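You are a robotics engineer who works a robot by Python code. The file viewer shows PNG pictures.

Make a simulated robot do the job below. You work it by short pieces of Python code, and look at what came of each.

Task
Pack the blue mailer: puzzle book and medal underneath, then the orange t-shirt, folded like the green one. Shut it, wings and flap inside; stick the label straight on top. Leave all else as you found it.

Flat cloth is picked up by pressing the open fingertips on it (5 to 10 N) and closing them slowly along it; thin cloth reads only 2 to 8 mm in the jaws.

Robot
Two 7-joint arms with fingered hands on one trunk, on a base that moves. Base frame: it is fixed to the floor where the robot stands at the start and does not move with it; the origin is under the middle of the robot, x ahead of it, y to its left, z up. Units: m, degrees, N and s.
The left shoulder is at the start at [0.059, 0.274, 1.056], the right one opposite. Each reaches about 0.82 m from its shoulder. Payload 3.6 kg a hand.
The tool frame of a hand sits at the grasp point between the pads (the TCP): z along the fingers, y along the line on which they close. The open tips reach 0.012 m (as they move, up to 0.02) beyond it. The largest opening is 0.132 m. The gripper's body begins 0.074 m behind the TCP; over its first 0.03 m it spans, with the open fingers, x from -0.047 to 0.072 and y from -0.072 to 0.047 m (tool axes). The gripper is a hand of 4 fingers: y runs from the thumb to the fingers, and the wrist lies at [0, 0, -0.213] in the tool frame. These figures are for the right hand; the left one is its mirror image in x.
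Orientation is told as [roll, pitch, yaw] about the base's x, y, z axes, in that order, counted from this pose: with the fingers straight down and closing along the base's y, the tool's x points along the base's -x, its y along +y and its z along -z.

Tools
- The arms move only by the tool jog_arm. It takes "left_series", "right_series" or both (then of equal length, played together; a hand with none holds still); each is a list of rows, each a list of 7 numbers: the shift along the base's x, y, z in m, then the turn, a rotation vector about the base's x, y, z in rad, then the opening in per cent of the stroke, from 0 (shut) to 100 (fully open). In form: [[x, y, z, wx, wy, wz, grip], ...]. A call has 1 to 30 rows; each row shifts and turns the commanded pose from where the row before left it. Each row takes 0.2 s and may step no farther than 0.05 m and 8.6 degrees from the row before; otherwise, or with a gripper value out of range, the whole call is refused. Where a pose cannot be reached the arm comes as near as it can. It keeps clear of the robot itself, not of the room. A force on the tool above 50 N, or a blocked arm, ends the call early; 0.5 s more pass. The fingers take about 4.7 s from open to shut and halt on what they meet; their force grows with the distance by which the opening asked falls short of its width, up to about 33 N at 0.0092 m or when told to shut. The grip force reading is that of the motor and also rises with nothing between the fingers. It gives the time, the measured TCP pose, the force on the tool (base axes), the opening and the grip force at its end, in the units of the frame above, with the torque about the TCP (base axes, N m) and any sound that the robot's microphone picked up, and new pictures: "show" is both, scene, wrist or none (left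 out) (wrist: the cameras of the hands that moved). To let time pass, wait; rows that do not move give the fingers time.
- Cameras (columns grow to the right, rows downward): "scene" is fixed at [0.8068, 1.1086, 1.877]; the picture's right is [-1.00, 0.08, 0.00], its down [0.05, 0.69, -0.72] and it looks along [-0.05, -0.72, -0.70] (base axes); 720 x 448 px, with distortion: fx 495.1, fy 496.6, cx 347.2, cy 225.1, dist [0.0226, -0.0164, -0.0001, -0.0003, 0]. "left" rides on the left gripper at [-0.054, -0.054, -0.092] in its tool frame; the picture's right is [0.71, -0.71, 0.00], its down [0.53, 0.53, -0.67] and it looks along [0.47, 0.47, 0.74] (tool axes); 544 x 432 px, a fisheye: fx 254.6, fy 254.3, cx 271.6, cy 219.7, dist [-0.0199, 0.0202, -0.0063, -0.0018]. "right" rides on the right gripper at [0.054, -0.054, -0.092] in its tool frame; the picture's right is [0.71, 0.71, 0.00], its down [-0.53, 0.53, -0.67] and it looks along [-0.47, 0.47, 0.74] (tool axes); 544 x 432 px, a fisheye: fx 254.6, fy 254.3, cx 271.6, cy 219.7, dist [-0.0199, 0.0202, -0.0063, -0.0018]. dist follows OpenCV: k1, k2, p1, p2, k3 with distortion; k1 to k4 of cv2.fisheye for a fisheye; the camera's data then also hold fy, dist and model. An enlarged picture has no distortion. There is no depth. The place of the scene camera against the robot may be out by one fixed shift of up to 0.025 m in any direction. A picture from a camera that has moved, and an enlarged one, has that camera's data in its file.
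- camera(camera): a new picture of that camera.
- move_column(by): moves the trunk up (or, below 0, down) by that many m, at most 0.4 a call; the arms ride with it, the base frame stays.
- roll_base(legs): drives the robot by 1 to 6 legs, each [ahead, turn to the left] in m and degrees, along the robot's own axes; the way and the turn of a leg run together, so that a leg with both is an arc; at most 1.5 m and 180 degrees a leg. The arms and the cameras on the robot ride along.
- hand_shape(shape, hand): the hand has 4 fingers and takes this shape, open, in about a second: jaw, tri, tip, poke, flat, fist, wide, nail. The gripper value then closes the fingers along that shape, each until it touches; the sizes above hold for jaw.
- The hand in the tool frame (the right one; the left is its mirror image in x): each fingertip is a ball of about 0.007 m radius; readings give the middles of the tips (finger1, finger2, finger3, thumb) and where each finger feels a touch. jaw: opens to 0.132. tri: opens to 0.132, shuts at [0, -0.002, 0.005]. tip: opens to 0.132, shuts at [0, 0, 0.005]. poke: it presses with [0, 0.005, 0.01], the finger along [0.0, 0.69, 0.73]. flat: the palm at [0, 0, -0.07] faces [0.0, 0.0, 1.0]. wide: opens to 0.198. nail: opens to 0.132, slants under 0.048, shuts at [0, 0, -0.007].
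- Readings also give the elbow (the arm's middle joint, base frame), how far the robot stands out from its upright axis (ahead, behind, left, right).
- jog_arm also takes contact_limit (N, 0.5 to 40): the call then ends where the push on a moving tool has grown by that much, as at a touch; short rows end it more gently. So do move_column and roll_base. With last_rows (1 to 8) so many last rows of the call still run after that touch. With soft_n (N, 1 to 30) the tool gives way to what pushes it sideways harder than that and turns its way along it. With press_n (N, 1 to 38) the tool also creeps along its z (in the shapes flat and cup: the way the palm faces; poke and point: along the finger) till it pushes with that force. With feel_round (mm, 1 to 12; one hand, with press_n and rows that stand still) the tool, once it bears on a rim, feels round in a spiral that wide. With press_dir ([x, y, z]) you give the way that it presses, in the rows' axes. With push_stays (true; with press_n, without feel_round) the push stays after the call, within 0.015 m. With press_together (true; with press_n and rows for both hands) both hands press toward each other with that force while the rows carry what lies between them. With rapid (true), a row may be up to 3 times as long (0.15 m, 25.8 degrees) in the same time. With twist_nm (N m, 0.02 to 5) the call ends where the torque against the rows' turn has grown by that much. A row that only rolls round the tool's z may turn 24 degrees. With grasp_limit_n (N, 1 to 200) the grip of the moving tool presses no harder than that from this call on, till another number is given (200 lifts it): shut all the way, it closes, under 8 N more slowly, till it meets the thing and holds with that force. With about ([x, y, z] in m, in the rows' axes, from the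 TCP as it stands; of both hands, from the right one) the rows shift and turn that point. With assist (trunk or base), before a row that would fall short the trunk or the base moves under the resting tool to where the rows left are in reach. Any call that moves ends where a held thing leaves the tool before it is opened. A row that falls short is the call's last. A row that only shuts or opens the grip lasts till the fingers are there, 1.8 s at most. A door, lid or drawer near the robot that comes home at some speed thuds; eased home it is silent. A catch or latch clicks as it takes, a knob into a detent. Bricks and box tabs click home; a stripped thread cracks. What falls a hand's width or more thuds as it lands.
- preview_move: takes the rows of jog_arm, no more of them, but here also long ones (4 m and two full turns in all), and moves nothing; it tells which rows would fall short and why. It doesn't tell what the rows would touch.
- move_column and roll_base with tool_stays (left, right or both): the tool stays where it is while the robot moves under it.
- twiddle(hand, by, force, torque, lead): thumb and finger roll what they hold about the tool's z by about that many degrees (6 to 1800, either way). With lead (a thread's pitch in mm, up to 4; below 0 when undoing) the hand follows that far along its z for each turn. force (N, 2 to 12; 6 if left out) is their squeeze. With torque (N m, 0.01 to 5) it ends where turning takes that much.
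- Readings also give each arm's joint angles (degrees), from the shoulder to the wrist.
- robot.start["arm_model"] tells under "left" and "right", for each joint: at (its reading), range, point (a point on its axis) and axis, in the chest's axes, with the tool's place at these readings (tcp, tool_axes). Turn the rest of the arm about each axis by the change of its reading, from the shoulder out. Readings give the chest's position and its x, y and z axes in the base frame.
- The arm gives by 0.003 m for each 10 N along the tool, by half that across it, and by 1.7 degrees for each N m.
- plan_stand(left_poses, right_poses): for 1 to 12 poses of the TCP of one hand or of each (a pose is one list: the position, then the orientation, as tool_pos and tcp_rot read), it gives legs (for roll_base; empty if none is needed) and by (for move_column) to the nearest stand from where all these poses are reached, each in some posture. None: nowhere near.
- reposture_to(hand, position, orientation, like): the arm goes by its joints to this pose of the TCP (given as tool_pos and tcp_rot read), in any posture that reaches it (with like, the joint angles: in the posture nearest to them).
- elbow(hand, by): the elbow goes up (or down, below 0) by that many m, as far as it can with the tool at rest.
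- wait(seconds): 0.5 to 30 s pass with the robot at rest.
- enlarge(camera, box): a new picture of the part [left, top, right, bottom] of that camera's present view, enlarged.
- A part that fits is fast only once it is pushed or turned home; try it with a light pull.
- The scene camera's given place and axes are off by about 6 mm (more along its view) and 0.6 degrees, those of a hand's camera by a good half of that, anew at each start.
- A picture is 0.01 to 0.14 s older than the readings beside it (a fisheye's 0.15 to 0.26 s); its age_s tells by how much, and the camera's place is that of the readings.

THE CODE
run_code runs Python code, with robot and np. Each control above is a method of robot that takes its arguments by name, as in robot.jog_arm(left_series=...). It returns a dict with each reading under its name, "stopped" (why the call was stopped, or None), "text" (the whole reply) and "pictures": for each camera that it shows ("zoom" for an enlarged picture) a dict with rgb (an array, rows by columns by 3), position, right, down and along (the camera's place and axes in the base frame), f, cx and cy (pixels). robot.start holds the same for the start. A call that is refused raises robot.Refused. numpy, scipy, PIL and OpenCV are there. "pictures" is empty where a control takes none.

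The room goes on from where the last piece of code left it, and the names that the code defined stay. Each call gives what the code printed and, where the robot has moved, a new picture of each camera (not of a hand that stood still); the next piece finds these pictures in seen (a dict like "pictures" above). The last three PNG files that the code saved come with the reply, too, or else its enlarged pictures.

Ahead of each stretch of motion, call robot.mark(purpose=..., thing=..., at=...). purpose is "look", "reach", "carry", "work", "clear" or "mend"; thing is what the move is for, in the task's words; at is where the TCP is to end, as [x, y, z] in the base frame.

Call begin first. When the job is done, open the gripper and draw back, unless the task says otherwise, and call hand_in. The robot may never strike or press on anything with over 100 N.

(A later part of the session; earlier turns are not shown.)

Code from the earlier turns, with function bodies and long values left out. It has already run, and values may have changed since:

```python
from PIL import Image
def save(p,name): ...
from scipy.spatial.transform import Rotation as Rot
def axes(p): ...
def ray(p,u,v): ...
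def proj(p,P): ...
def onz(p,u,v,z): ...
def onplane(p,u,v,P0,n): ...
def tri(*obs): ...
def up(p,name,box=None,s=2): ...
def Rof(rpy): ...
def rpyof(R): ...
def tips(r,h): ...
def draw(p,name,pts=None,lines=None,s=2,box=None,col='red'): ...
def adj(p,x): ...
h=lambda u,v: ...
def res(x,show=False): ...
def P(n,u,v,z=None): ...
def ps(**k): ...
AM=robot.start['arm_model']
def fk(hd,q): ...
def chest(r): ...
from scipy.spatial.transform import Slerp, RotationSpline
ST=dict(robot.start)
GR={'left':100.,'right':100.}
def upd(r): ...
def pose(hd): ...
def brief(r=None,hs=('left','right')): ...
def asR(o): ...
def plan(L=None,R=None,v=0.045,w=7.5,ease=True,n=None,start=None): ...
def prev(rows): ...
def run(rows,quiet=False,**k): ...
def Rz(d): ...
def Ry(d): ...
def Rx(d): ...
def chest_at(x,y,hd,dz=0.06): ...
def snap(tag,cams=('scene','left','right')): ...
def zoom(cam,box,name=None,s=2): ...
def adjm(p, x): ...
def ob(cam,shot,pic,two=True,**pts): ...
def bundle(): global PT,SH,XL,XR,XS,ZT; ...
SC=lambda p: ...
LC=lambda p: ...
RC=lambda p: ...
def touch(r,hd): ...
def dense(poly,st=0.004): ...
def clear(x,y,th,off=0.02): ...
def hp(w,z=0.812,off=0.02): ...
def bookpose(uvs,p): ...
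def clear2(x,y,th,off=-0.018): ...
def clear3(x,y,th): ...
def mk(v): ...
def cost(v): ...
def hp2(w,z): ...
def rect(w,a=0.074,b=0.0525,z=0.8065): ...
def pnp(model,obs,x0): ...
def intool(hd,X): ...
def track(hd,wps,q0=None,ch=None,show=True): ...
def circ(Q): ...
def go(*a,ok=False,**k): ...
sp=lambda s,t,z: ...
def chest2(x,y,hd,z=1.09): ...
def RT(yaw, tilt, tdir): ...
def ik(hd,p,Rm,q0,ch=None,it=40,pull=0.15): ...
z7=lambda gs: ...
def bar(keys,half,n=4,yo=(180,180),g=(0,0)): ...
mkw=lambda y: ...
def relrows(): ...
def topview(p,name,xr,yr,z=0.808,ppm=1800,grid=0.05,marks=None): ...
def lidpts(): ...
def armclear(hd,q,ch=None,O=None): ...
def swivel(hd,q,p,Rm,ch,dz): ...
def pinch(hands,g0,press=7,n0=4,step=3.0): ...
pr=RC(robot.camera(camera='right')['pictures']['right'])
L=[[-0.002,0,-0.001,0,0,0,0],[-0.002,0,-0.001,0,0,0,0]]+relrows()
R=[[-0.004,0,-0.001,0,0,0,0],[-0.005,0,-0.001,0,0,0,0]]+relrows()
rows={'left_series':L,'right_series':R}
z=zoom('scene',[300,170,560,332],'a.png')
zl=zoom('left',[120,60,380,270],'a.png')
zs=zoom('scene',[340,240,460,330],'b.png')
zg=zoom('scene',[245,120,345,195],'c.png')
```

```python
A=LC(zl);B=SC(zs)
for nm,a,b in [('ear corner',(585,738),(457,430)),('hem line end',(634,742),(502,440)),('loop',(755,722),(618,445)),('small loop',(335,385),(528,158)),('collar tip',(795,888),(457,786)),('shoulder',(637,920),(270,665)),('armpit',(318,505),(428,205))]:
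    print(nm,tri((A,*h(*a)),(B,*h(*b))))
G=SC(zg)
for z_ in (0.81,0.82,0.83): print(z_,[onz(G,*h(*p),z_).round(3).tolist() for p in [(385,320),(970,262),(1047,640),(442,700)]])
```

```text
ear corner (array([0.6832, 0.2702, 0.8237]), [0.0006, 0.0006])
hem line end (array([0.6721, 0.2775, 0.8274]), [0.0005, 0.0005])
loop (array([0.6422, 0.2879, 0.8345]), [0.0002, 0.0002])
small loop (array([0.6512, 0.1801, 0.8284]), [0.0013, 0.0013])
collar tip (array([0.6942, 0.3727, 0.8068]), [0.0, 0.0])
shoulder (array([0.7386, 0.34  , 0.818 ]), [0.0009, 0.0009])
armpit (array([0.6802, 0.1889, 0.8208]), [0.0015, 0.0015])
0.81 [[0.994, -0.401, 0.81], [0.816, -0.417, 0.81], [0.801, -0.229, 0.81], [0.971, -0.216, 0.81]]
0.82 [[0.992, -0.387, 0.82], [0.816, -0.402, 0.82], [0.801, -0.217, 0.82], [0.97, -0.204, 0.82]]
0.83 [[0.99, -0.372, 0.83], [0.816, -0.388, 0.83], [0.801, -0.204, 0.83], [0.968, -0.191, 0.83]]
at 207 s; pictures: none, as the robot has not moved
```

```python
def segd(a,b,c,d,n=12):
    P=np.linspace(a,b,n);Q=np.linspace(c,d,n); return np.linalg.norm(P[:,None]-Q[None],axis=2).min()
def links(hd,q,ch):
    c,C=ch; t,Rt,pts,ax=fk(hd,q); P=c+pts@C.T; t=c+C@t
    return [(P[1],P[3]),(P[3],P[5]),(P[5],t-(C@Rt)[:,2]*0.07)]
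def armarm(ql,qr,ch):
    a=links('left',ql,ch);b=links('right',qr,ch)
    return round(min(segd(*x,*y) for x in a for y in b),3)
def sim2(Lw,Rw,ch,ql,qr,pull=0.0,every=1):
    for i,(l,r) in enumerate(zip(Lw,Rw)):
        ql,el,EL=ik('left',l[0],l[1],ql,ch,pull=pull); qr,er,ER=ik('right',r[0],r[1],qr,ch,pull=pull)
        if i%every==0 or i==len(Lw)-1: print(i,np.round(l[0],2),'L',ql.round(),round(el,4),'R',qr.round(),round(er,4),'aa',armarm(ql,qr,ch),'lid',armclear('right',qr,ch).min(),'ER',ER.round(2))
    return ql,qr
print(ST['left_elbow'],ST['right_elbow'],AM['left']['range'])
def interp(hd,wps,n=6,start=None):
    p,Rm=start or pose(hd); out=[]
    for w in wps:
        S=Slerp([0,1],Rot.from_matrix([Rm,asR(w[1])]))
        for s in np.linspace(0,1,n+1)[1:]: out.append((p+(np.array(w[0])-p)*s,S(s).as_matrix()))
        p,Rm=np.array(w[0],float),asR(w[1])
    return out
for yaw in (195,165):
  print('yaw',yaw)
  Lw=interp('left',[((0.588,-0.05,0.86),RT(yaw,0,0))]);Rw=interp('right',[((0.728,-0.05,0.86),RT(yaw,0,0))])
  ql,qr=sim2(Lw,Rw,chest(ST),ST['left_joint angles'],ST['right_joint angles'],every=5)
  for H in (10,20,30,38):
    ql,qr=sim2(Lw[-1:],Rw[-1:],chest2(0.254,0.025,H),ql,qr)
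  ys=np.linspace(-0.05,0.335,7); zs_=0.82+np.array([0,.1,.16,.18,.15,.1,.015])
  sim2([((0.588,y,z),RT(yaw,0,0)) for y,z in zip(ys,zs_)],[((0.728,y,z),RT(yaw,0,0)) for y,z in zip(ys,zs_)],chest2(0.254,0.025,38),ql,qr)
```

```text
[0.525, 0.4788, 1.257] [0.5781, -0.253, 1.2701] [[-66.0, 170.0], [-23.0, 147.0], [-147.0, 147.0], [2.0, 144.0], [-164.0, 164.0], [-115.0, 115.0], [-172.0, 172.0]]
yaw 195
0 [0.62 0.2  0.89] L [ 116.   56. -113.  128.   96.  -55.   75.] 0.0 R [ 122.   31. -118.  101.  -63.   50.  -92.] 0.0 aa 0.243 lid 0.087 ER [ 0.58 -0.25  1.27]
5 [ 0.59 -0.05  0.86] L [112.  12. -96.  94. 106. -64.  23.] 0.0 R [ 121.   26. -126.   89.  -48.   48.  -48.] 0.0 aa 0.123 lid 0.065 ER [ 0.59 -0.23  1.25]
0 [ 0.59 -0.05  0.86] L [112.   2. -93.  83. 107. -68.  13.] 0.0 R [ 124.   37. -134.  102.  -51.   42.  -40.] 0.0 aa 0.13 lid 0.068 ER [ 0.62 -0.23  1.28]
0 [ 0.59 -0.05  0.86] L [114.  -8. -90.  72. 108. -71.   3.] 0.0 R [ 128.   48. -142.  114.  -58.   37.  -31.] 0.0 aa 0.136 lid 0.071 ER [ 0.65 -0.22  1.29]
0 [ 0.59 -0.05  0.86] L [116. -18. -86.  61. 109. -73.  -7.] 0.0 R [ 129.   64. -146.  125.  -73.   39.  -18.] 0.0 aa 0.139 lid 0.056 ER [ 0.69 -0.24  1.29]
0 [ 0.59 -0.05  0.86] L [126. -22. -90.  53. 121. -70. -17.] 0.0396 R [ 128.   83. -146.  133.  -85.   49.  -10.] 0.0 aa 0.122 lid 0.026 ER [ 0.72 -0.27  1.26]
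0 [ 0.59 -0.05  0.82] L [117. -22. -90.  52. 111. -70. -15.] 0.0681 R [ 120.   78. -146.  131.  -93.   42.   -5.] 0.0 aa 0.114 lid 0.025 ER [ 0.73 -0.24  1.25]
1 [0.59 0.01 0.92] L [122. -10. -84.  68. 115. -75. -14.] 0.0 R [ 138.   70. -145.  126.  -66.   49.  -15.] 0.0 aa 0.14 lid 0.088 ER [ 0.7  -0.21  1.31]
2 [0.59 0.08 0.98] L [123.   3. -81.  76. 116. -80. -17.] 0.0 R [ 144.   59. -142.  116.  -47.   53.  -23.] 0.0 aa 0.138 lid 0.133 ER [ 0.67 -0.16  1.35]
3 [0.59 0.14 1.  ] L [121.  13. -82.  82. 116. -82. -21.] 0.0 R [ 142.   48. -139.  103.  -37.   56.  -27.] 0.0 aa 0.136 lid 0.16 ER [ 0.66 -0.1   1.35]
4 [0.59 0.21 0.97] L [115.  20. -85.  88. 113. -79. -25.] 0.0 R [ 135.   37. -136.   92.  -33.   55.  -27.] 0.0 aa 0.136 lid 0.177 ER [ 0.66 -0.04  1.33]
5 [0.59 0.27 0.92] L [108.  26. -90.  91. 107. -75. -30.] 0.0 R [ 126.   26. -134.   76.  -31.   56.  -28.] 0.0 aa 0.136 lid 0.178 ER [0.66 0.03 1.27]
6 [0.59 0.34 0.84] L [ 99.  29. -96.  88. 100. -69. -37.] 0.0 R [ 111.   11. -133.   51.  -31.   60.  -30.] 0.0 aa 0.135 lid 0.176 ER [0.65 0.09 1.17]
yaw 165
0 [0.62 0.2  0.89] L [ 116.   56. -112.  128.   96.  -55.   70.] 0.0 R [ 123.   30. -119.  101.  -63.   49.  -87.] 0.0 aa 0.243 lid 0.089 ER [ 0.58 -0.24  1.27]
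5 [ 0.59 -0.05  0.86] L [111.  12. -95.  94. 105. -65.  -6.] 0.0 R [ 124.   24. -131.   89.  -41.   45.  -22.] 0.0 aa 0.121 lid 0.072 ER [ 0.58 -0.21  1.26]
0 [ 0.59 -0.05  0.86] L [111.   2. -92.  83. 106. -69. -17.] 0.0 R [ 127.   34. -138.  102.  -44.   38.  -15.] 0.0 aa 0.129 lid 0.076 ER [ 0.61 -0.21  1.29]
0 [ 0.59 -0.05  0.86] L [113.  -8. -89.  72. 107. -71. -26.] 0.0 R [ 130.   45. -146.  114.  -53.   34.   -5.] 0.0 aa 0.135 lid 0.08 ER [ 0.65 -0.21  1.3 ]
0 [ 0.59 -0.05  0.86] L [115. -18. -86.  61. 107. -74. -36.] 0.0 R [ 129.   64. -146.  125.  -73.   39.   12.] 0.0001 aa 0.139 lid 0.056 ER [ 0.69 -0.24  1.29]
0 [ 0.59 -0.05  0.86] L [126. -22. -90.  53. 121. -70. -47.] 0.0396 R [ 128.   83. -146.  133.  -85.   49.   20.] 0.0 aa 0.122 lid 0.026 ER [ 0.72 -0.27  1.26]
0 [ 0.59 -0.05  0.82] L [117. -22. -90.  52. 111. -70. -45.] 0.068 R [ 120.   78. -146.  131.  -93.   42.   25.] 0.0 aa 0.114 lid 0.025 ER [ 0.73 -0.24  1.25]
1 [0.59 0.01 0.92] L [122. -10. -84.  68. 115. -75. -44.] 0.0 R [ 138.   70. -145.  126.  -66.   49.   15.] 0.0 aa 0.14 lid 0.088 ER [ 0.7  -0.21  1.31]
2 [0.59 0.08 0.98] L [123.   3. -81.  76. 116. -80. -47.] 0.0 R [ 144.   59. -142.  116.  -47.   53.    7.] 0.0 aa 0.138 lid 0.133 ER [ 0.67 -0.16  1.35]
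3 [0.59 0.14 1.  ] L [121.  13. -82.  82. 116. -82. -51.] 0.0 R [ 142.   48. -139.  103.  -37.   56.    4.] 0.0 aa 0.136 lid 0.16 ER [ 0.66 -0.1   1.35]
4 [0.59 0.21 0.97] L [115.  20. -85.  88. 113. -79. -55.] 0.0 R [ 135.   37. -136.   92.  -33.   55.    3.] 0.0 aa 0.136 lid 0.177 ER [ 0.66 -0.04  1.33]
5 [0.59 0.27 0.92] L [108.  26. -90.  91. 107. -75. -60.] 0.0 R [ 126.   26. -134.   76.  -31.   56.    2.] 0.0 aa 0.136 lid 0.178 ER [0.66 0.03 1.27]
6 [0.59 0.34 0.84] L [ 99.  29. -96.  88. 100. -69. -67.] 0.0 R [ 111.   11. -133.   51.  -31.   60.    0.] 0.0 aa 0.135 lid 0.176 ER [0.65 0.09 1.17]
at 207 s; pictures: none, as the robot has not moved
```

```python
zr=zoom('right',[90,20,350,230],'a.png')
zs2=zoom('scene',[335,180,435,243],'b.png')
topview(RC(zr),'c.png',(0.54,0.78),(-0.12,0.06),z=0.812,ppm=4000,grid=0.02)
```

```text
at 207 s; pictures: a.png, b.png, c.png
```

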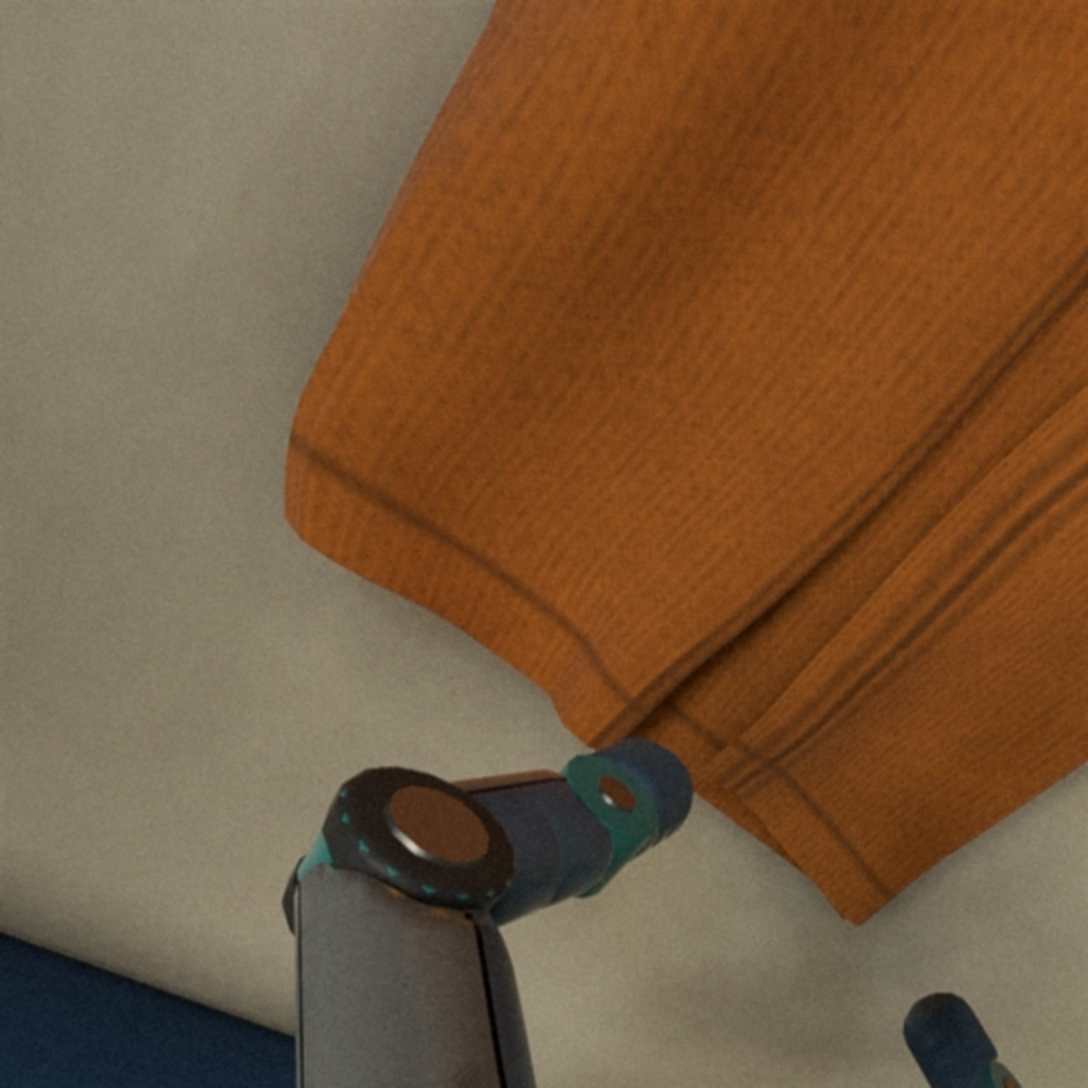

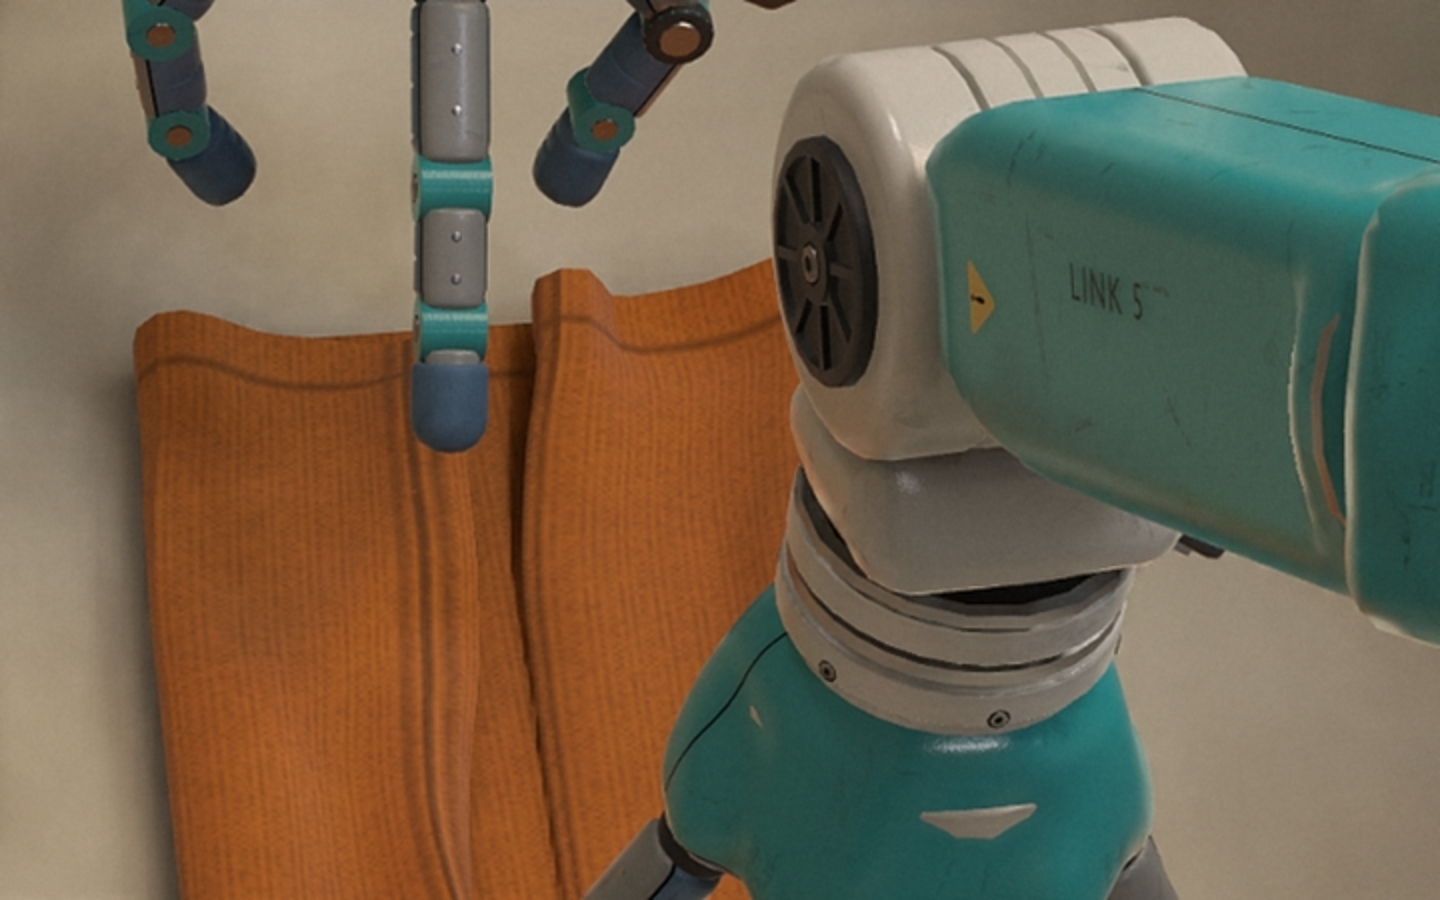

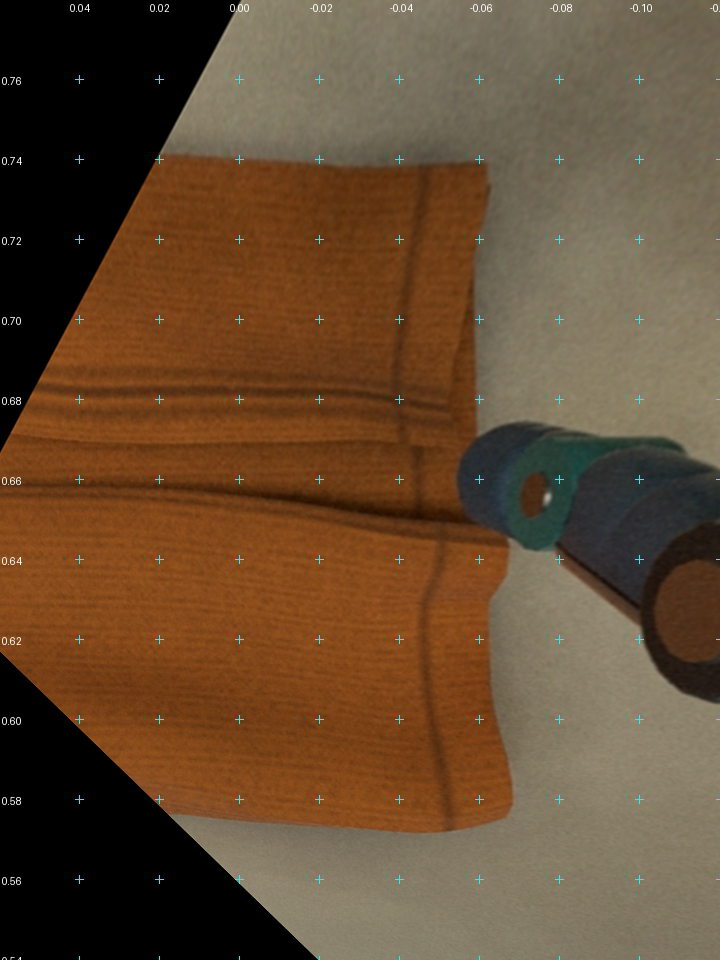

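```python
Rs=RT(270,15,180); off=Rs@[0,0.036,0.005]; print(off, Rs@[0,-0.036,0.005])
T=lambda x,y,z:np.array([x,y,z])-off
Lw=[(T(0.704,0.262,0.853),Rs,45),(T(0.700,0.262,0.8285),Rs,45)]
Rw=[((0.71,-0.034,0.887),RT(235,0,0),33),((0.725,-0.034,0.875),RT(215,0,0),25)]
robot.mark(purpose='reach',thing='orange t-shirt',at=Lw[-1][0].round(3).tolist())
r=go(L=Lw,R=Rw)
robot.mark(purpose='work',thing='orange t-shirt',at=T(0.598,0.258,0.845).round(3).tolist())
r=go(L=[(T(0.66,0.262,0.8285),Rs,45),(T(0.612,0.262,0.8275),Rs,45),(T(0.597,0.258,0.845),Rs,45)],R=[((0.725,-0.034,0.87),RT(205,0,0),25),((0.725,-0.034,0.865),RT(198,0,0),25),((0.725,-0.034,0.86),RT(195,0,0),25)],v=0.013)
zs=zoom('scene',[340,240,460,330],'b.png')
```

```text
[ 0.0335 -0.     -0.0141] [-0.0361  0.      0.0045]
rows 9 every row is in reach
left fingertips at the last pose, as now bent (base frame): [[0.668, 0.17, 0.848], [0.7, 0.262, 0.827], [0.668, 0.355, 0.848], [0.63, 0.262, 0.846]]
right fingertips at the last pose, as now bent (base frame): [[0.804, 0.021, 0.885], [0.746, -0.064, 0.87], [0.646, -0.089, 0.885], [0.704, -0.004, 0.869]]
t 209.5 stopped: None base [0.2537, 0.0248, -0.5]
  left [0.6665, 0.2619, 0.8422] [-15.2, -0.1, -90.1] F [0.1, 0.0, 0.3] gap 0.0577 gf 0.0 q [104.1, 56.4, -113.8, 102.9, 118.7, -65.8, 51.2]
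  right [0.7254, -0.0346, 0.8747] [0.2, -0.2, -145.1] F [-0.3, -0.5, -0.2] gap 0.0333 gf 0.2 q [121.0, 26.8, -121.9, 88.1, -50.1, 52.4, -64.5]
  * left joints allow a turn about the tool's z of [230.0, -140.0]
  * right joints allow a turn about the tool's z of [260.0, -120.0]
rows 11 every row is in reach
left fingertips at the last pose, as now bent (base frame): [[0.566, 0.166, 0.865], [0.597, 0.258, 0.844], [0.565, 0.35, 0.865], [0.527, 0.258, 0.862]]
right fingertips at the last pose, as now bent (base frame): [[0.814, -0.01, 0.867], [0.73, -0.054, 0.855], [0.637, -0.057, 0.865], [0.719, -0.011, 0.856]]
t 212.3 stopped: None base [0.2537, 0.0248, -0.5]
  left [0.5632, 0.2582, 0.8593] [-15.2, -0.1, -89.6] F [0.0, 0.1, 0.1] gap 0.0577 gf 0.0 q [110.4, 64.4, -117.2, 127.8, 112.2, -59.3, 67.9]
  right [0.7249, -0.0333, 0.8597] [0.1, 0.2, -165.1] F [-0.2, -0.5, -0.3] gap 0.0339 gf 0.0 q [122.2, 23.9, -126.6, 87.9, -45.7, 47.7, -47.0]
  * left joints allow a turn about the tool's z of [240.0, -120.0]
  * right joints allow a turn about the tool's z of [100.0, -140.0]
at 212 s; pictures: scene, right, left, b.png
```

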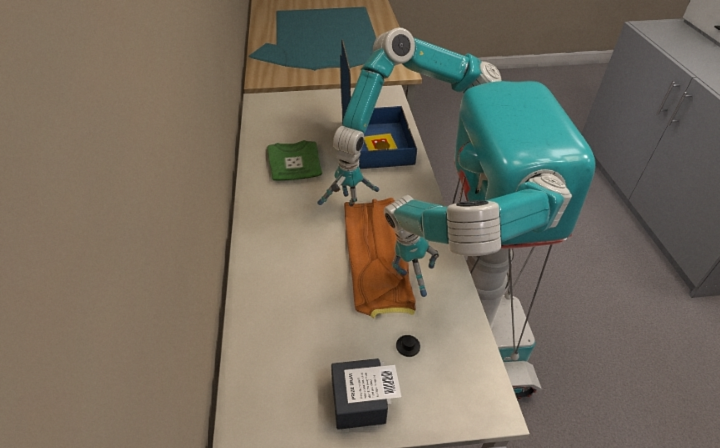

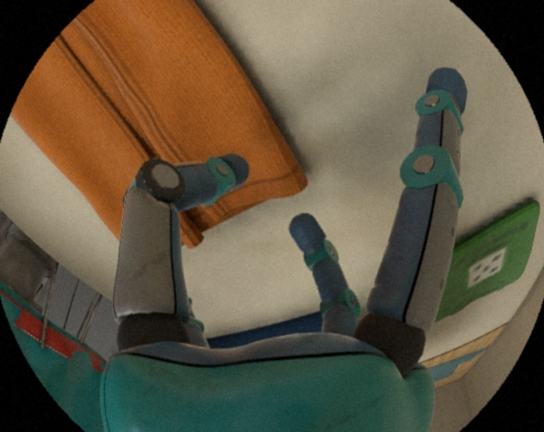

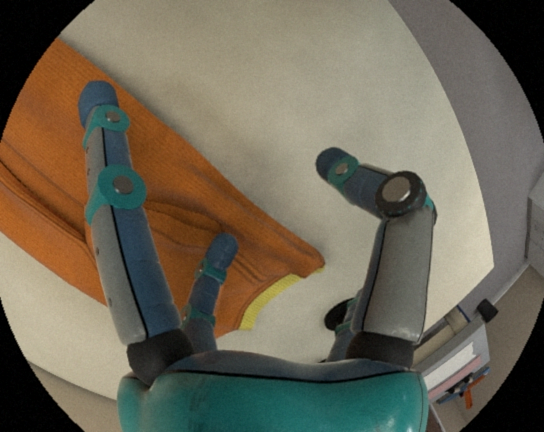

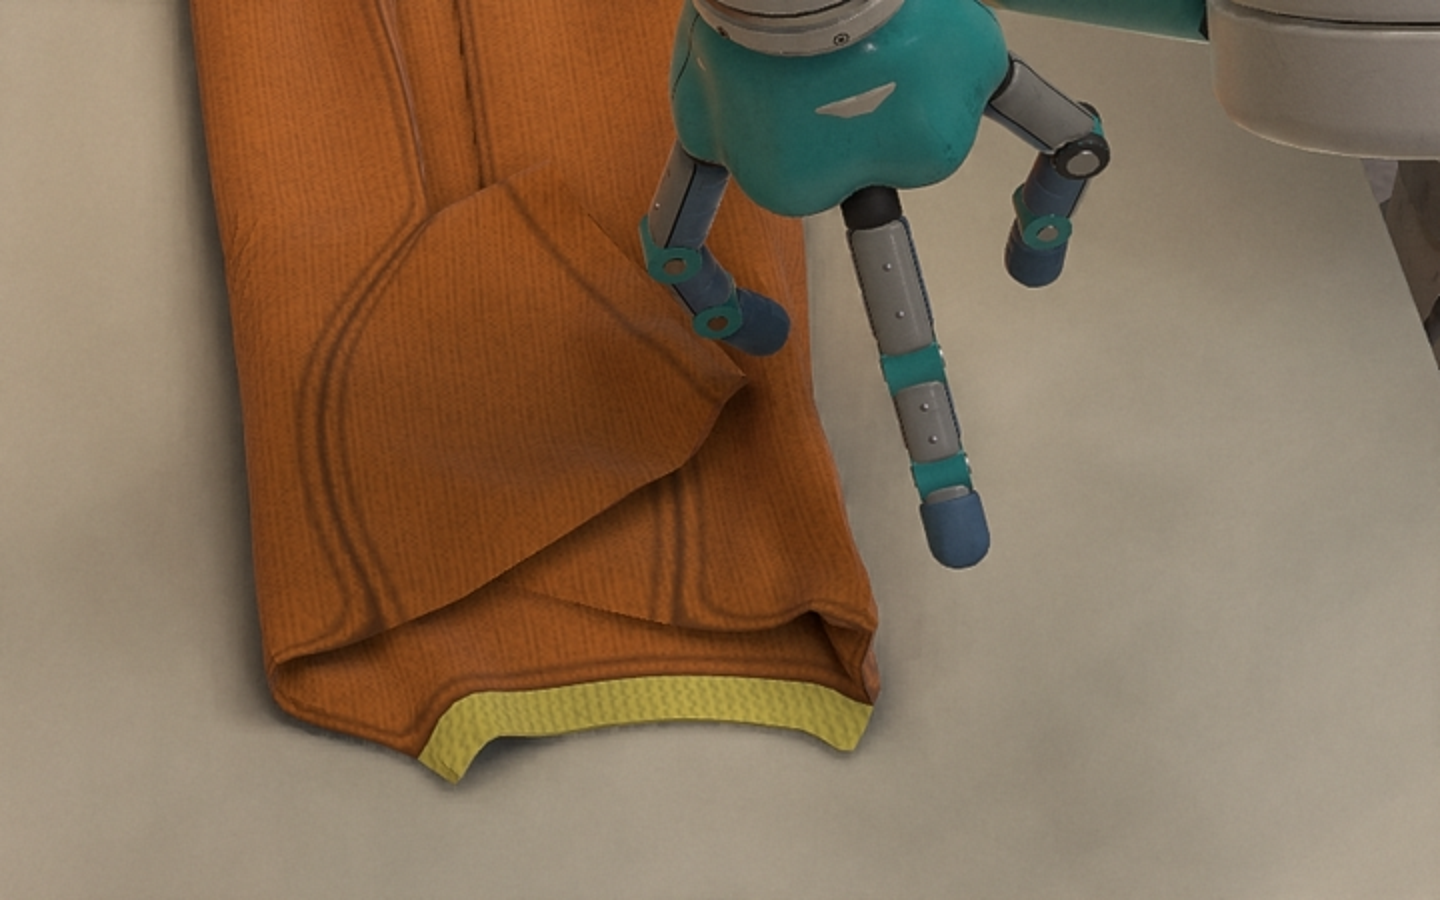

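```python
Lw=[((0.57,0.16,0.875),RT(235,5,180),36),((0.583,0.04,0.872),RT(197,0,0),26),((0.591,-0.036,0.845),RT(195,0,0),25)]
Rw=[((0.725,-0.034,0.858),RT(195,0,0),25),((0.725,-0.034,0.852),RT(195,0,0),25),((0.725,-0.034,0.845),RT(195,0,0),25)]
rows=plan(L=Lw,R=Rw)
print(robot.preview_move(**rows)['text'])
# whole way to the apex as long rows
ex=plan(L=Lw+[((0.591,-0.036,0.82),RT(195,0,0),25),((0.591,0.12,0.99),RT(195,0,0),0)],R=Rw+[((0.725,-0.034,0.82),RT(195,0,0),25),((0.725,0.12,0.99),RT(195,20,90),0)])
print(len(ex['left_series'])); print(robot.preview_move(**ex)['text'])
```

```text
every row is in reach
left fingertips at the last pose, as now bent (base frame): [[0.502, -0.06, 0.85], [0.601, -0.071, 0.839], [0.68, -0.013, 0.851], [0.582, -0.001, 0.838]]
right fingertips at the last pose, as now bent (base frame): [[0.814, -0.01, 0.852], [0.731, -0.056, 0.841], [0.635, -0.058, 0.853], [0.719, -0.012, 0.841]]
31
Traceback (most recent call last):
  File "code100", line 7, in <module>
    print(len(ex['left_series'])); print(robot.preview_move(**ex)['text'])
                                         ~~~~~~~~~~~~~~~~~~^^^^^^
Refused: the rows must be a list of 1 to 30 entries
at 212 s; pictures: scene
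```

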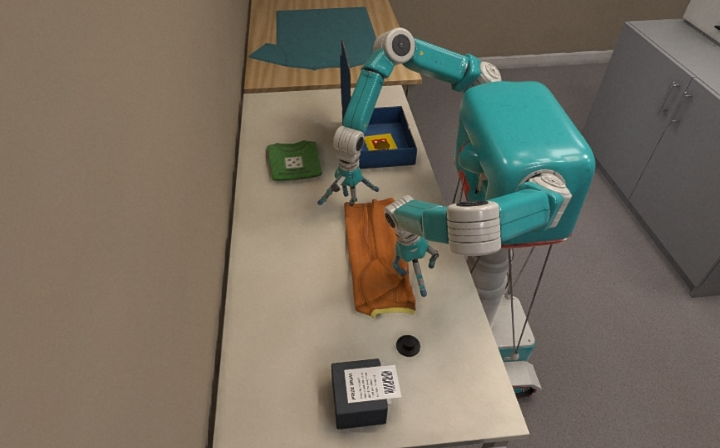

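```python
def longrows(**W):
    out={}
    for hd,wps in W.items():
        p,Rm=pose(hd); rows=[]
        for w in wps:
            rows.append(list(np.array(w[0])-p)+list(Rot.from_matrix(asR(w[1])@Rm.T).as_rotvec())+[w[2] if len(w)>2 else GR[hd]]); p,Rm=np.array(w[0],float),asR(w[1])
        out[hd+'_series']=np.array(rows).round(5).tolist()
    return out
t=robot.preview_move(**longrows(left=Lw+[((0.591,-0.036,0.82),RT(195,0,0),25),((0.591,0.12,0.99),RT(195,0,0),0)],right=Rw+[((0.725,-0.034,0.82),RT(195,0,0),25),((0.725,0.12,0.99),RT(195,20,90),0)]))['text']; print(t)
if t.startswith('every row'):
    robot.mark(purpose='reach',thing='orange t-shirt',at=[0.591,-0.036,0.82])
    r=go(L=Lw,R=Rw)
    zs2=zoom('scene',[325,150,465,237],'b.png')
```

```text
every row is in reach
left fingertips at the last pose, as now bent (base frame): [[0.502, 0.096, 0.995], [0.601, 0.085, 0.984], [0.68, 0.143, 0.996], [0.582, 0.155, 0.983]]
right fingertips at the last pose, as now bent (base frame): [[0.814, 0.14, 1.004], [0.731, 0.101, 0.978], [0.635, 0.095, 0.989], [0.719, 0.142, 0.994]]
rows 14 every row is in reach
left fingertips at the last pose, as now bent (base frame): [[0.502, -0.06, 0.85], [0.601, -0.071, 0.839], [0.68, -0.013, 0.851], [0.582, -0.001, 0.838]]
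right fingertips at the last pose, as now bent (base frame): [[0.814, -0.01, 0.852], [0.731, -0.056, 0.841], [0.635, -0.058, 0.853], [0.719, -0.012, 0.841]]
t 215.6 stopped: None base [0.2537, 0.0248, -0.5]
  left [0.5913, -0.0362, 0.8453] [0.4, 0.2, -165.4] F [-0.2, -0.1, 0.0] gap 0.0336 gf 0.1 q [111.1, 13.7, -98.4, 96.5, 104.3, -61.8, 23.9]
  right [0.7245, -0.034, 0.8452] [-0.1, -0.3, -165.1] F [-0.1, -0.2, -0.6] gap 0.0339 gf 0.1 q [120.4, 23.0, -126.9, 87.1, -46.2, 46.8, -47.0]
  * left joints allow a turn about the tool's z of [190.0, -110.0]
  * right joints allow a turn about the tool's z of [90.0, -140.0]
at 216 s; pictures: scene, right, left, b.png
```

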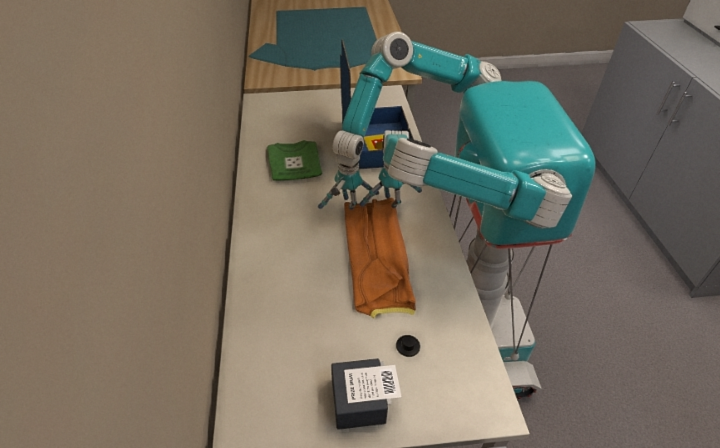

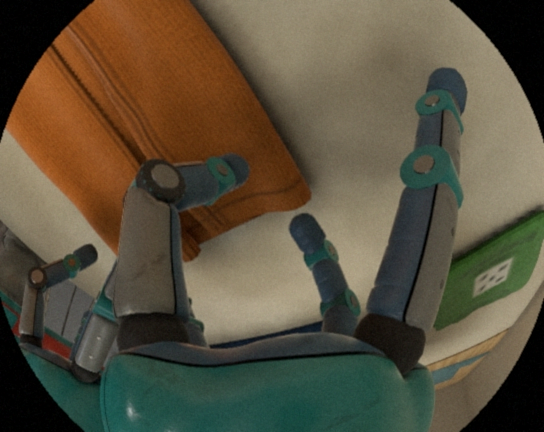

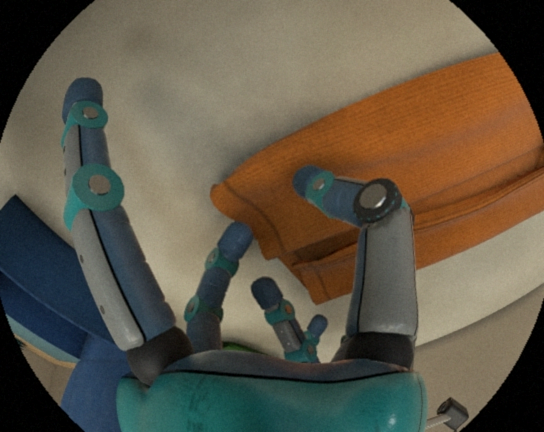

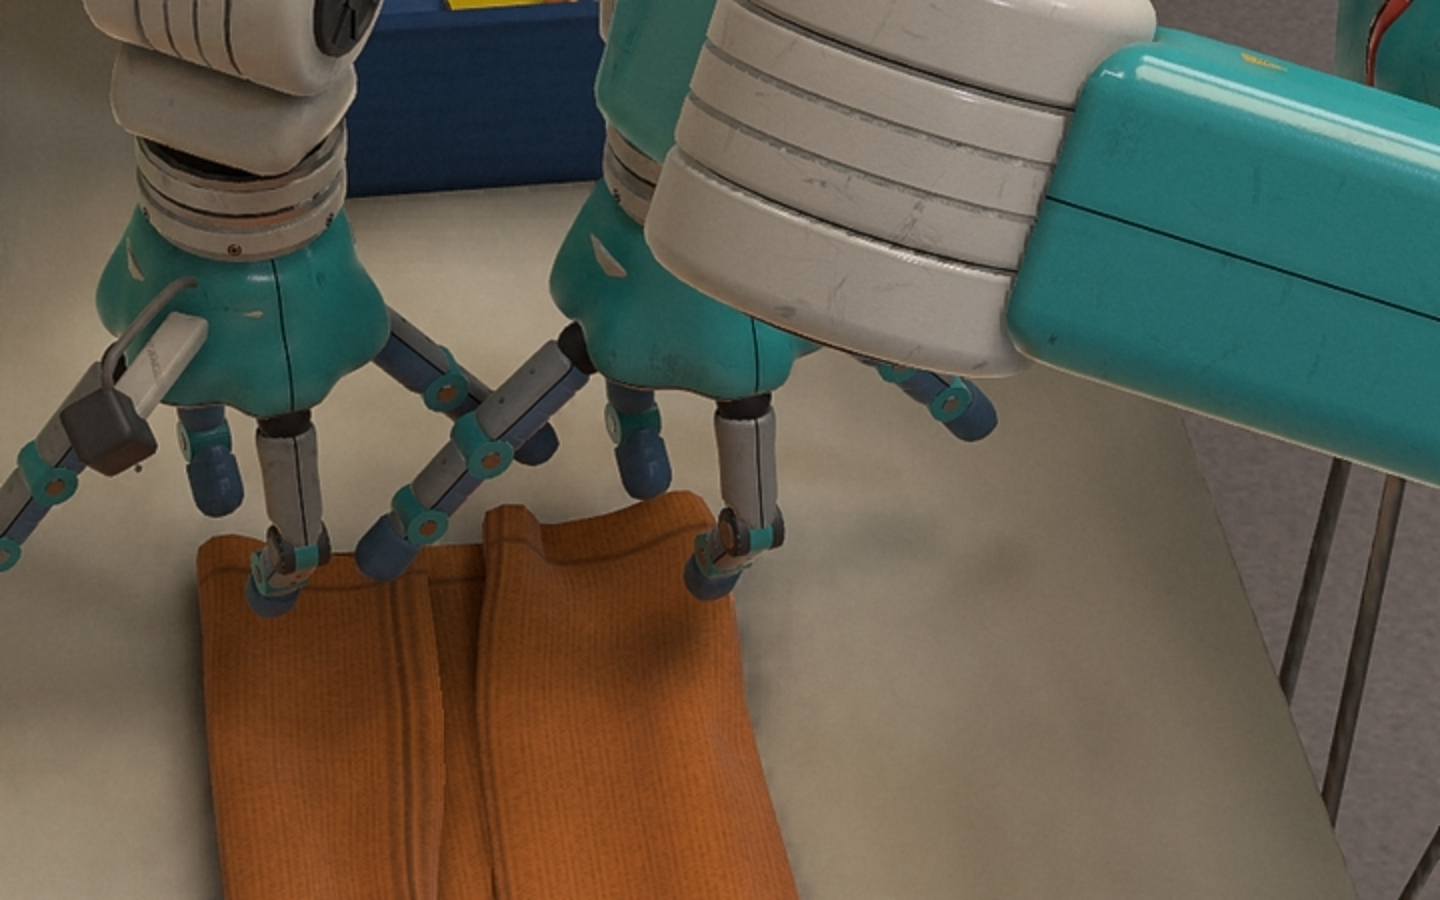

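```python
mk=[t for hd in('left','right') for t in tips(ST,hd)]
print(np.round(mk,4))
topview(LC(seen['left']),'a.png',(0.54,0.78),(-0.10,0.06),z=0.812,ppm=3500,grid=0.02,marks=mk)
topview(RC(seen['right']),'b.png',(0.54,0.78),(-0.10,0.06),z=0.812,ppm=3500,grid=0.02,marks=mk)
a=Image.open('a.png');b=Image.open('b.png');c=Image.new('RGB',(a.width*2,a.height));c.paste(a,(0,0));c.paste(b,(a.width,0));c.save('c.png')
import os; os.remove('a.png'); os.remove('b.png')
```

```text
[[ 0.4979 -0.0603  0.8549]
 [ 0.5978 -0.0581  0.8401]
 [ 0.6848 -0.0119  0.8556]
 [ 0.5855 -0.0136  0.8405]
 [ 0.8135 -0.0109  0.8512]
 [ 0.7303 -0.0569  0.8401]
 [ 0.6344 -0.0569  0.8521]
 [ 0.7186 -0.0116  0.8406]]
at 216 s; pictures: c.png
```

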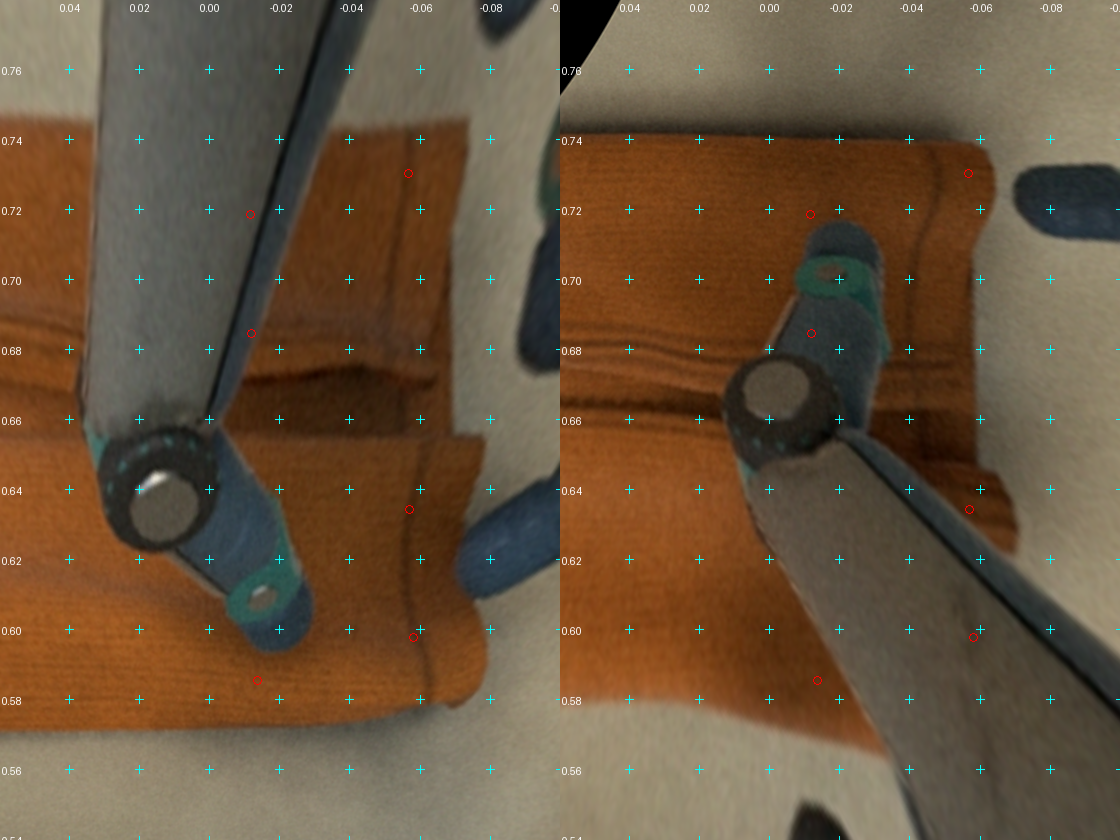

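```python
r=go(L=[((0.592,-0.041,0.8225),RT(195,0,0),25)],R=[((0.725,-0.0325,0.8225),RT(195,0,0),25)],v=0.008)
robot.mark(purpose='work',thing='orange t-shirt',at=[0.592,-0.041,0.82])
r=pinch(['left','right'],25)
zs2=zoom('scene',[325,150,465,237],'b.png')
```

```text
rows 5 every row is in reach
left fingertips at the last pose, as now bent (base frame): [[0.499, -0.067, 0.832], [0.598, -0.063, 0.817], [0.685, -0.016, 0.832], [0.586, -0.019, 0.817]]
right fingertips at the last pose, as now bent (base frame): [[0.814, -0.009, 0.829], [0.731, -0.055, 0.818], [0.635, -0.057, 0.83], [0.719, -0.01, 0.818]]
t 217.1 stopped: None base [0.2537, 0.0248, -0.5]
  left [0.5923, -0.0416, 0.8222] [-0.1, 0.2, -164.8] F [-0.7, -0.1, 0.2] gap 0.0336 gf 0.1 q [109.0, 11.0, -99.9, 93.8, 102.7, -61.0, 24.4]
  right [0.7255, -0.0329, 0.8226] [0.0, 0.0, -165.1] F [-0.1, -0.2, -0.4] gap 0.0339 gf 0.2 q [118.3, 21.2, -127.9, 86.2, -47.7, 44.6, -46.0]
  * left joints allow a turn about the tool's z of [190.0, -100.0]
  * right joints allow a turn about the tool's z of [80.0, -140.0]
t 222.1 stopped: None base [0.2537, 0.0248, -0.5]
  left [0.5921, -0.0421, 0.8127] [0.1, -0.1, -164.8] F [-0.3, -0.6, 7.8] gap 0.0157 gf 32.7 q [107.7, 10.5, -100.4, 93.1, 101.8, -60.4, 24.2]
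  right [0.7247, -0.0318, 0.8138] [-0.1, 0.1, -165.1] F [0.0, 0.3, 6.5] gap 0.015 gf 32.5 q [117.2, 20.5, -128.1, 85.6, -48.3, 43.9, -45.7]
  * left_mean force [-0.03, -0.05, 5.48]
  * right_mean force [-0.37, -0.05, 5.76]
  * left joints allow a turn about the tool's z of [190.0, -110.0]
  * right joints allow a turn about the tool's z of [80.0, -140.0]
[[-0.0855, -0.0002, -0.0007], [0.0002, 0.0061, -0.0003], [0.0781, -0.0003, 0.003], [-0.0008, -0.0083, 0.0018]]
[[0.079, -0.0002, 0.0022], [-0.0006, 0.0066, 0.0015], [-0.0786, 0.0005, 0.0023], [-0.0002, -0.0066, 0.0008]]
at 222 s; pictures: scene, right, left, b.png
```

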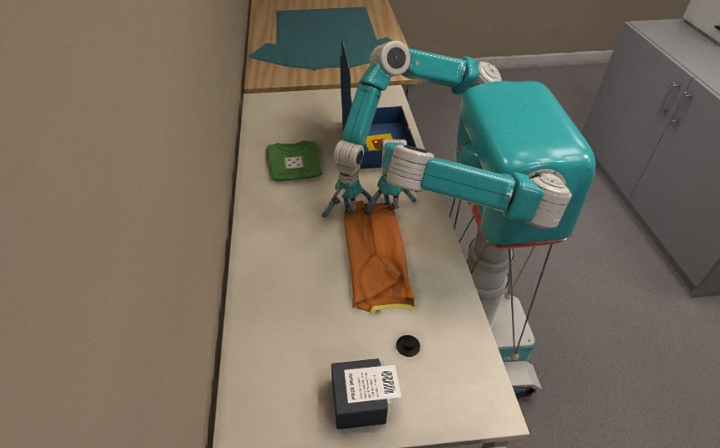

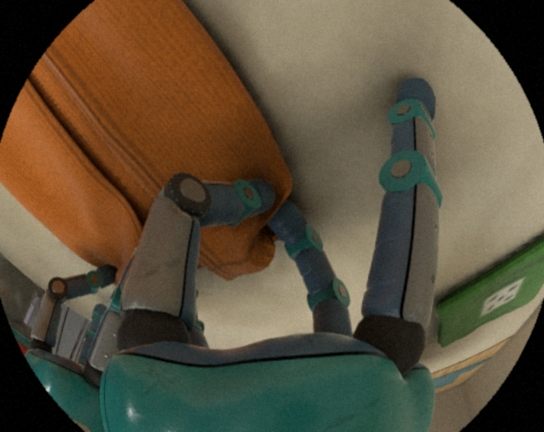

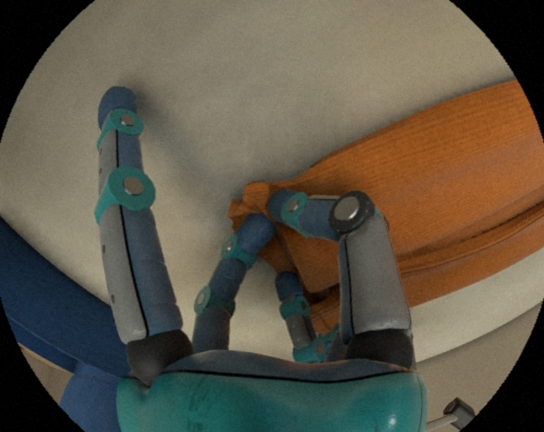

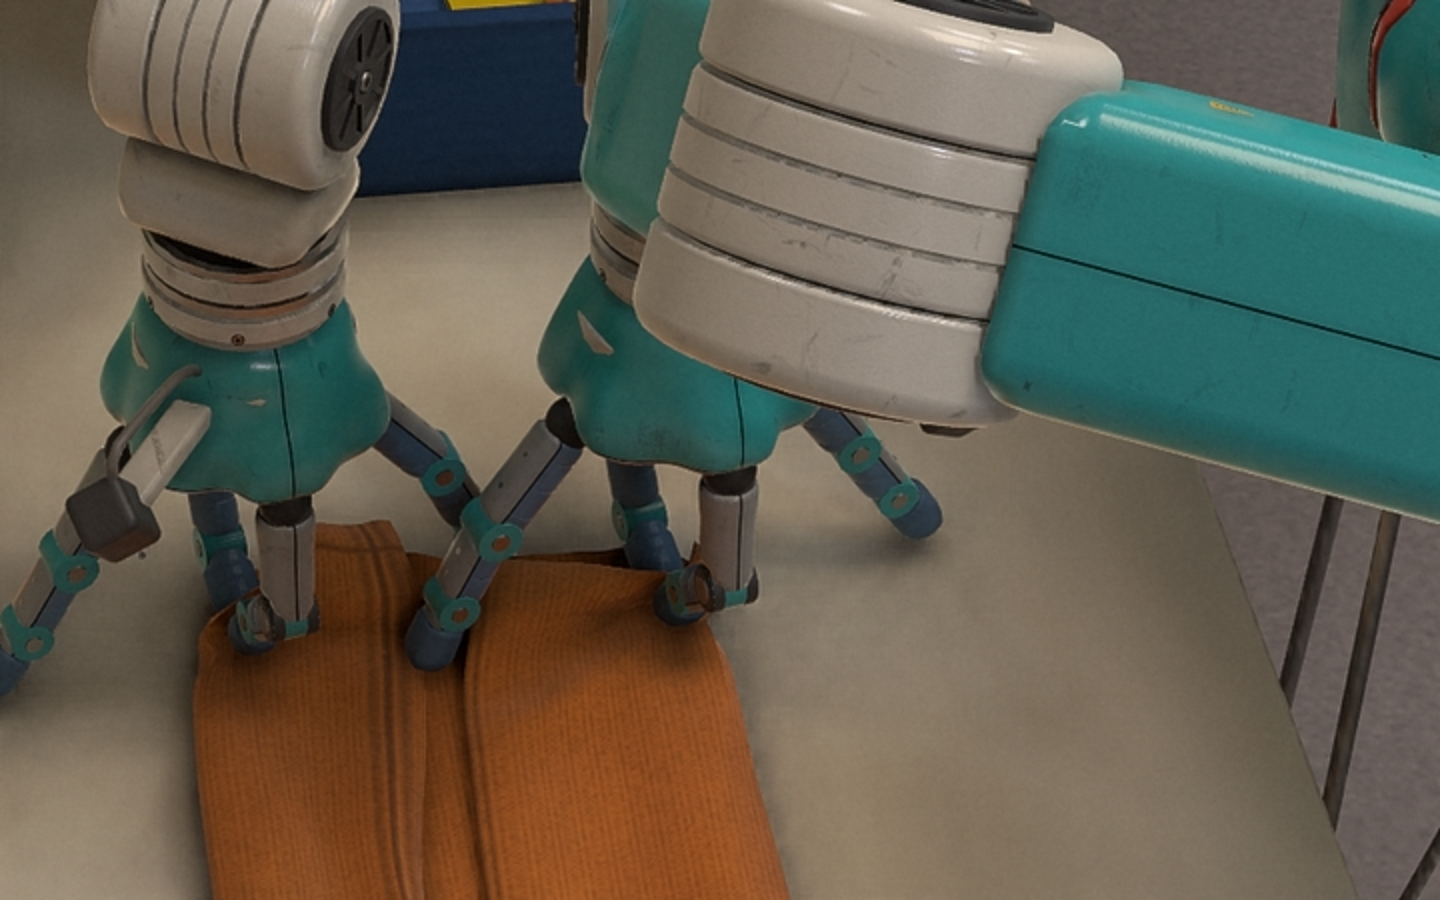

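```python
zs=zoom('scene',[340,240,460,330])
topview(SC(zs),'a.png',(0.54,0.78),(0.10,0.42),z=0.808,ppm=3000,grid=0.02)
zr=zoom('right',[160,120,360,300],'b.png'); zl=zoom('left',[170,130,370,330],'c.png')
```

```text
at 222 s; pictures: a.png, b.png, c.png
```

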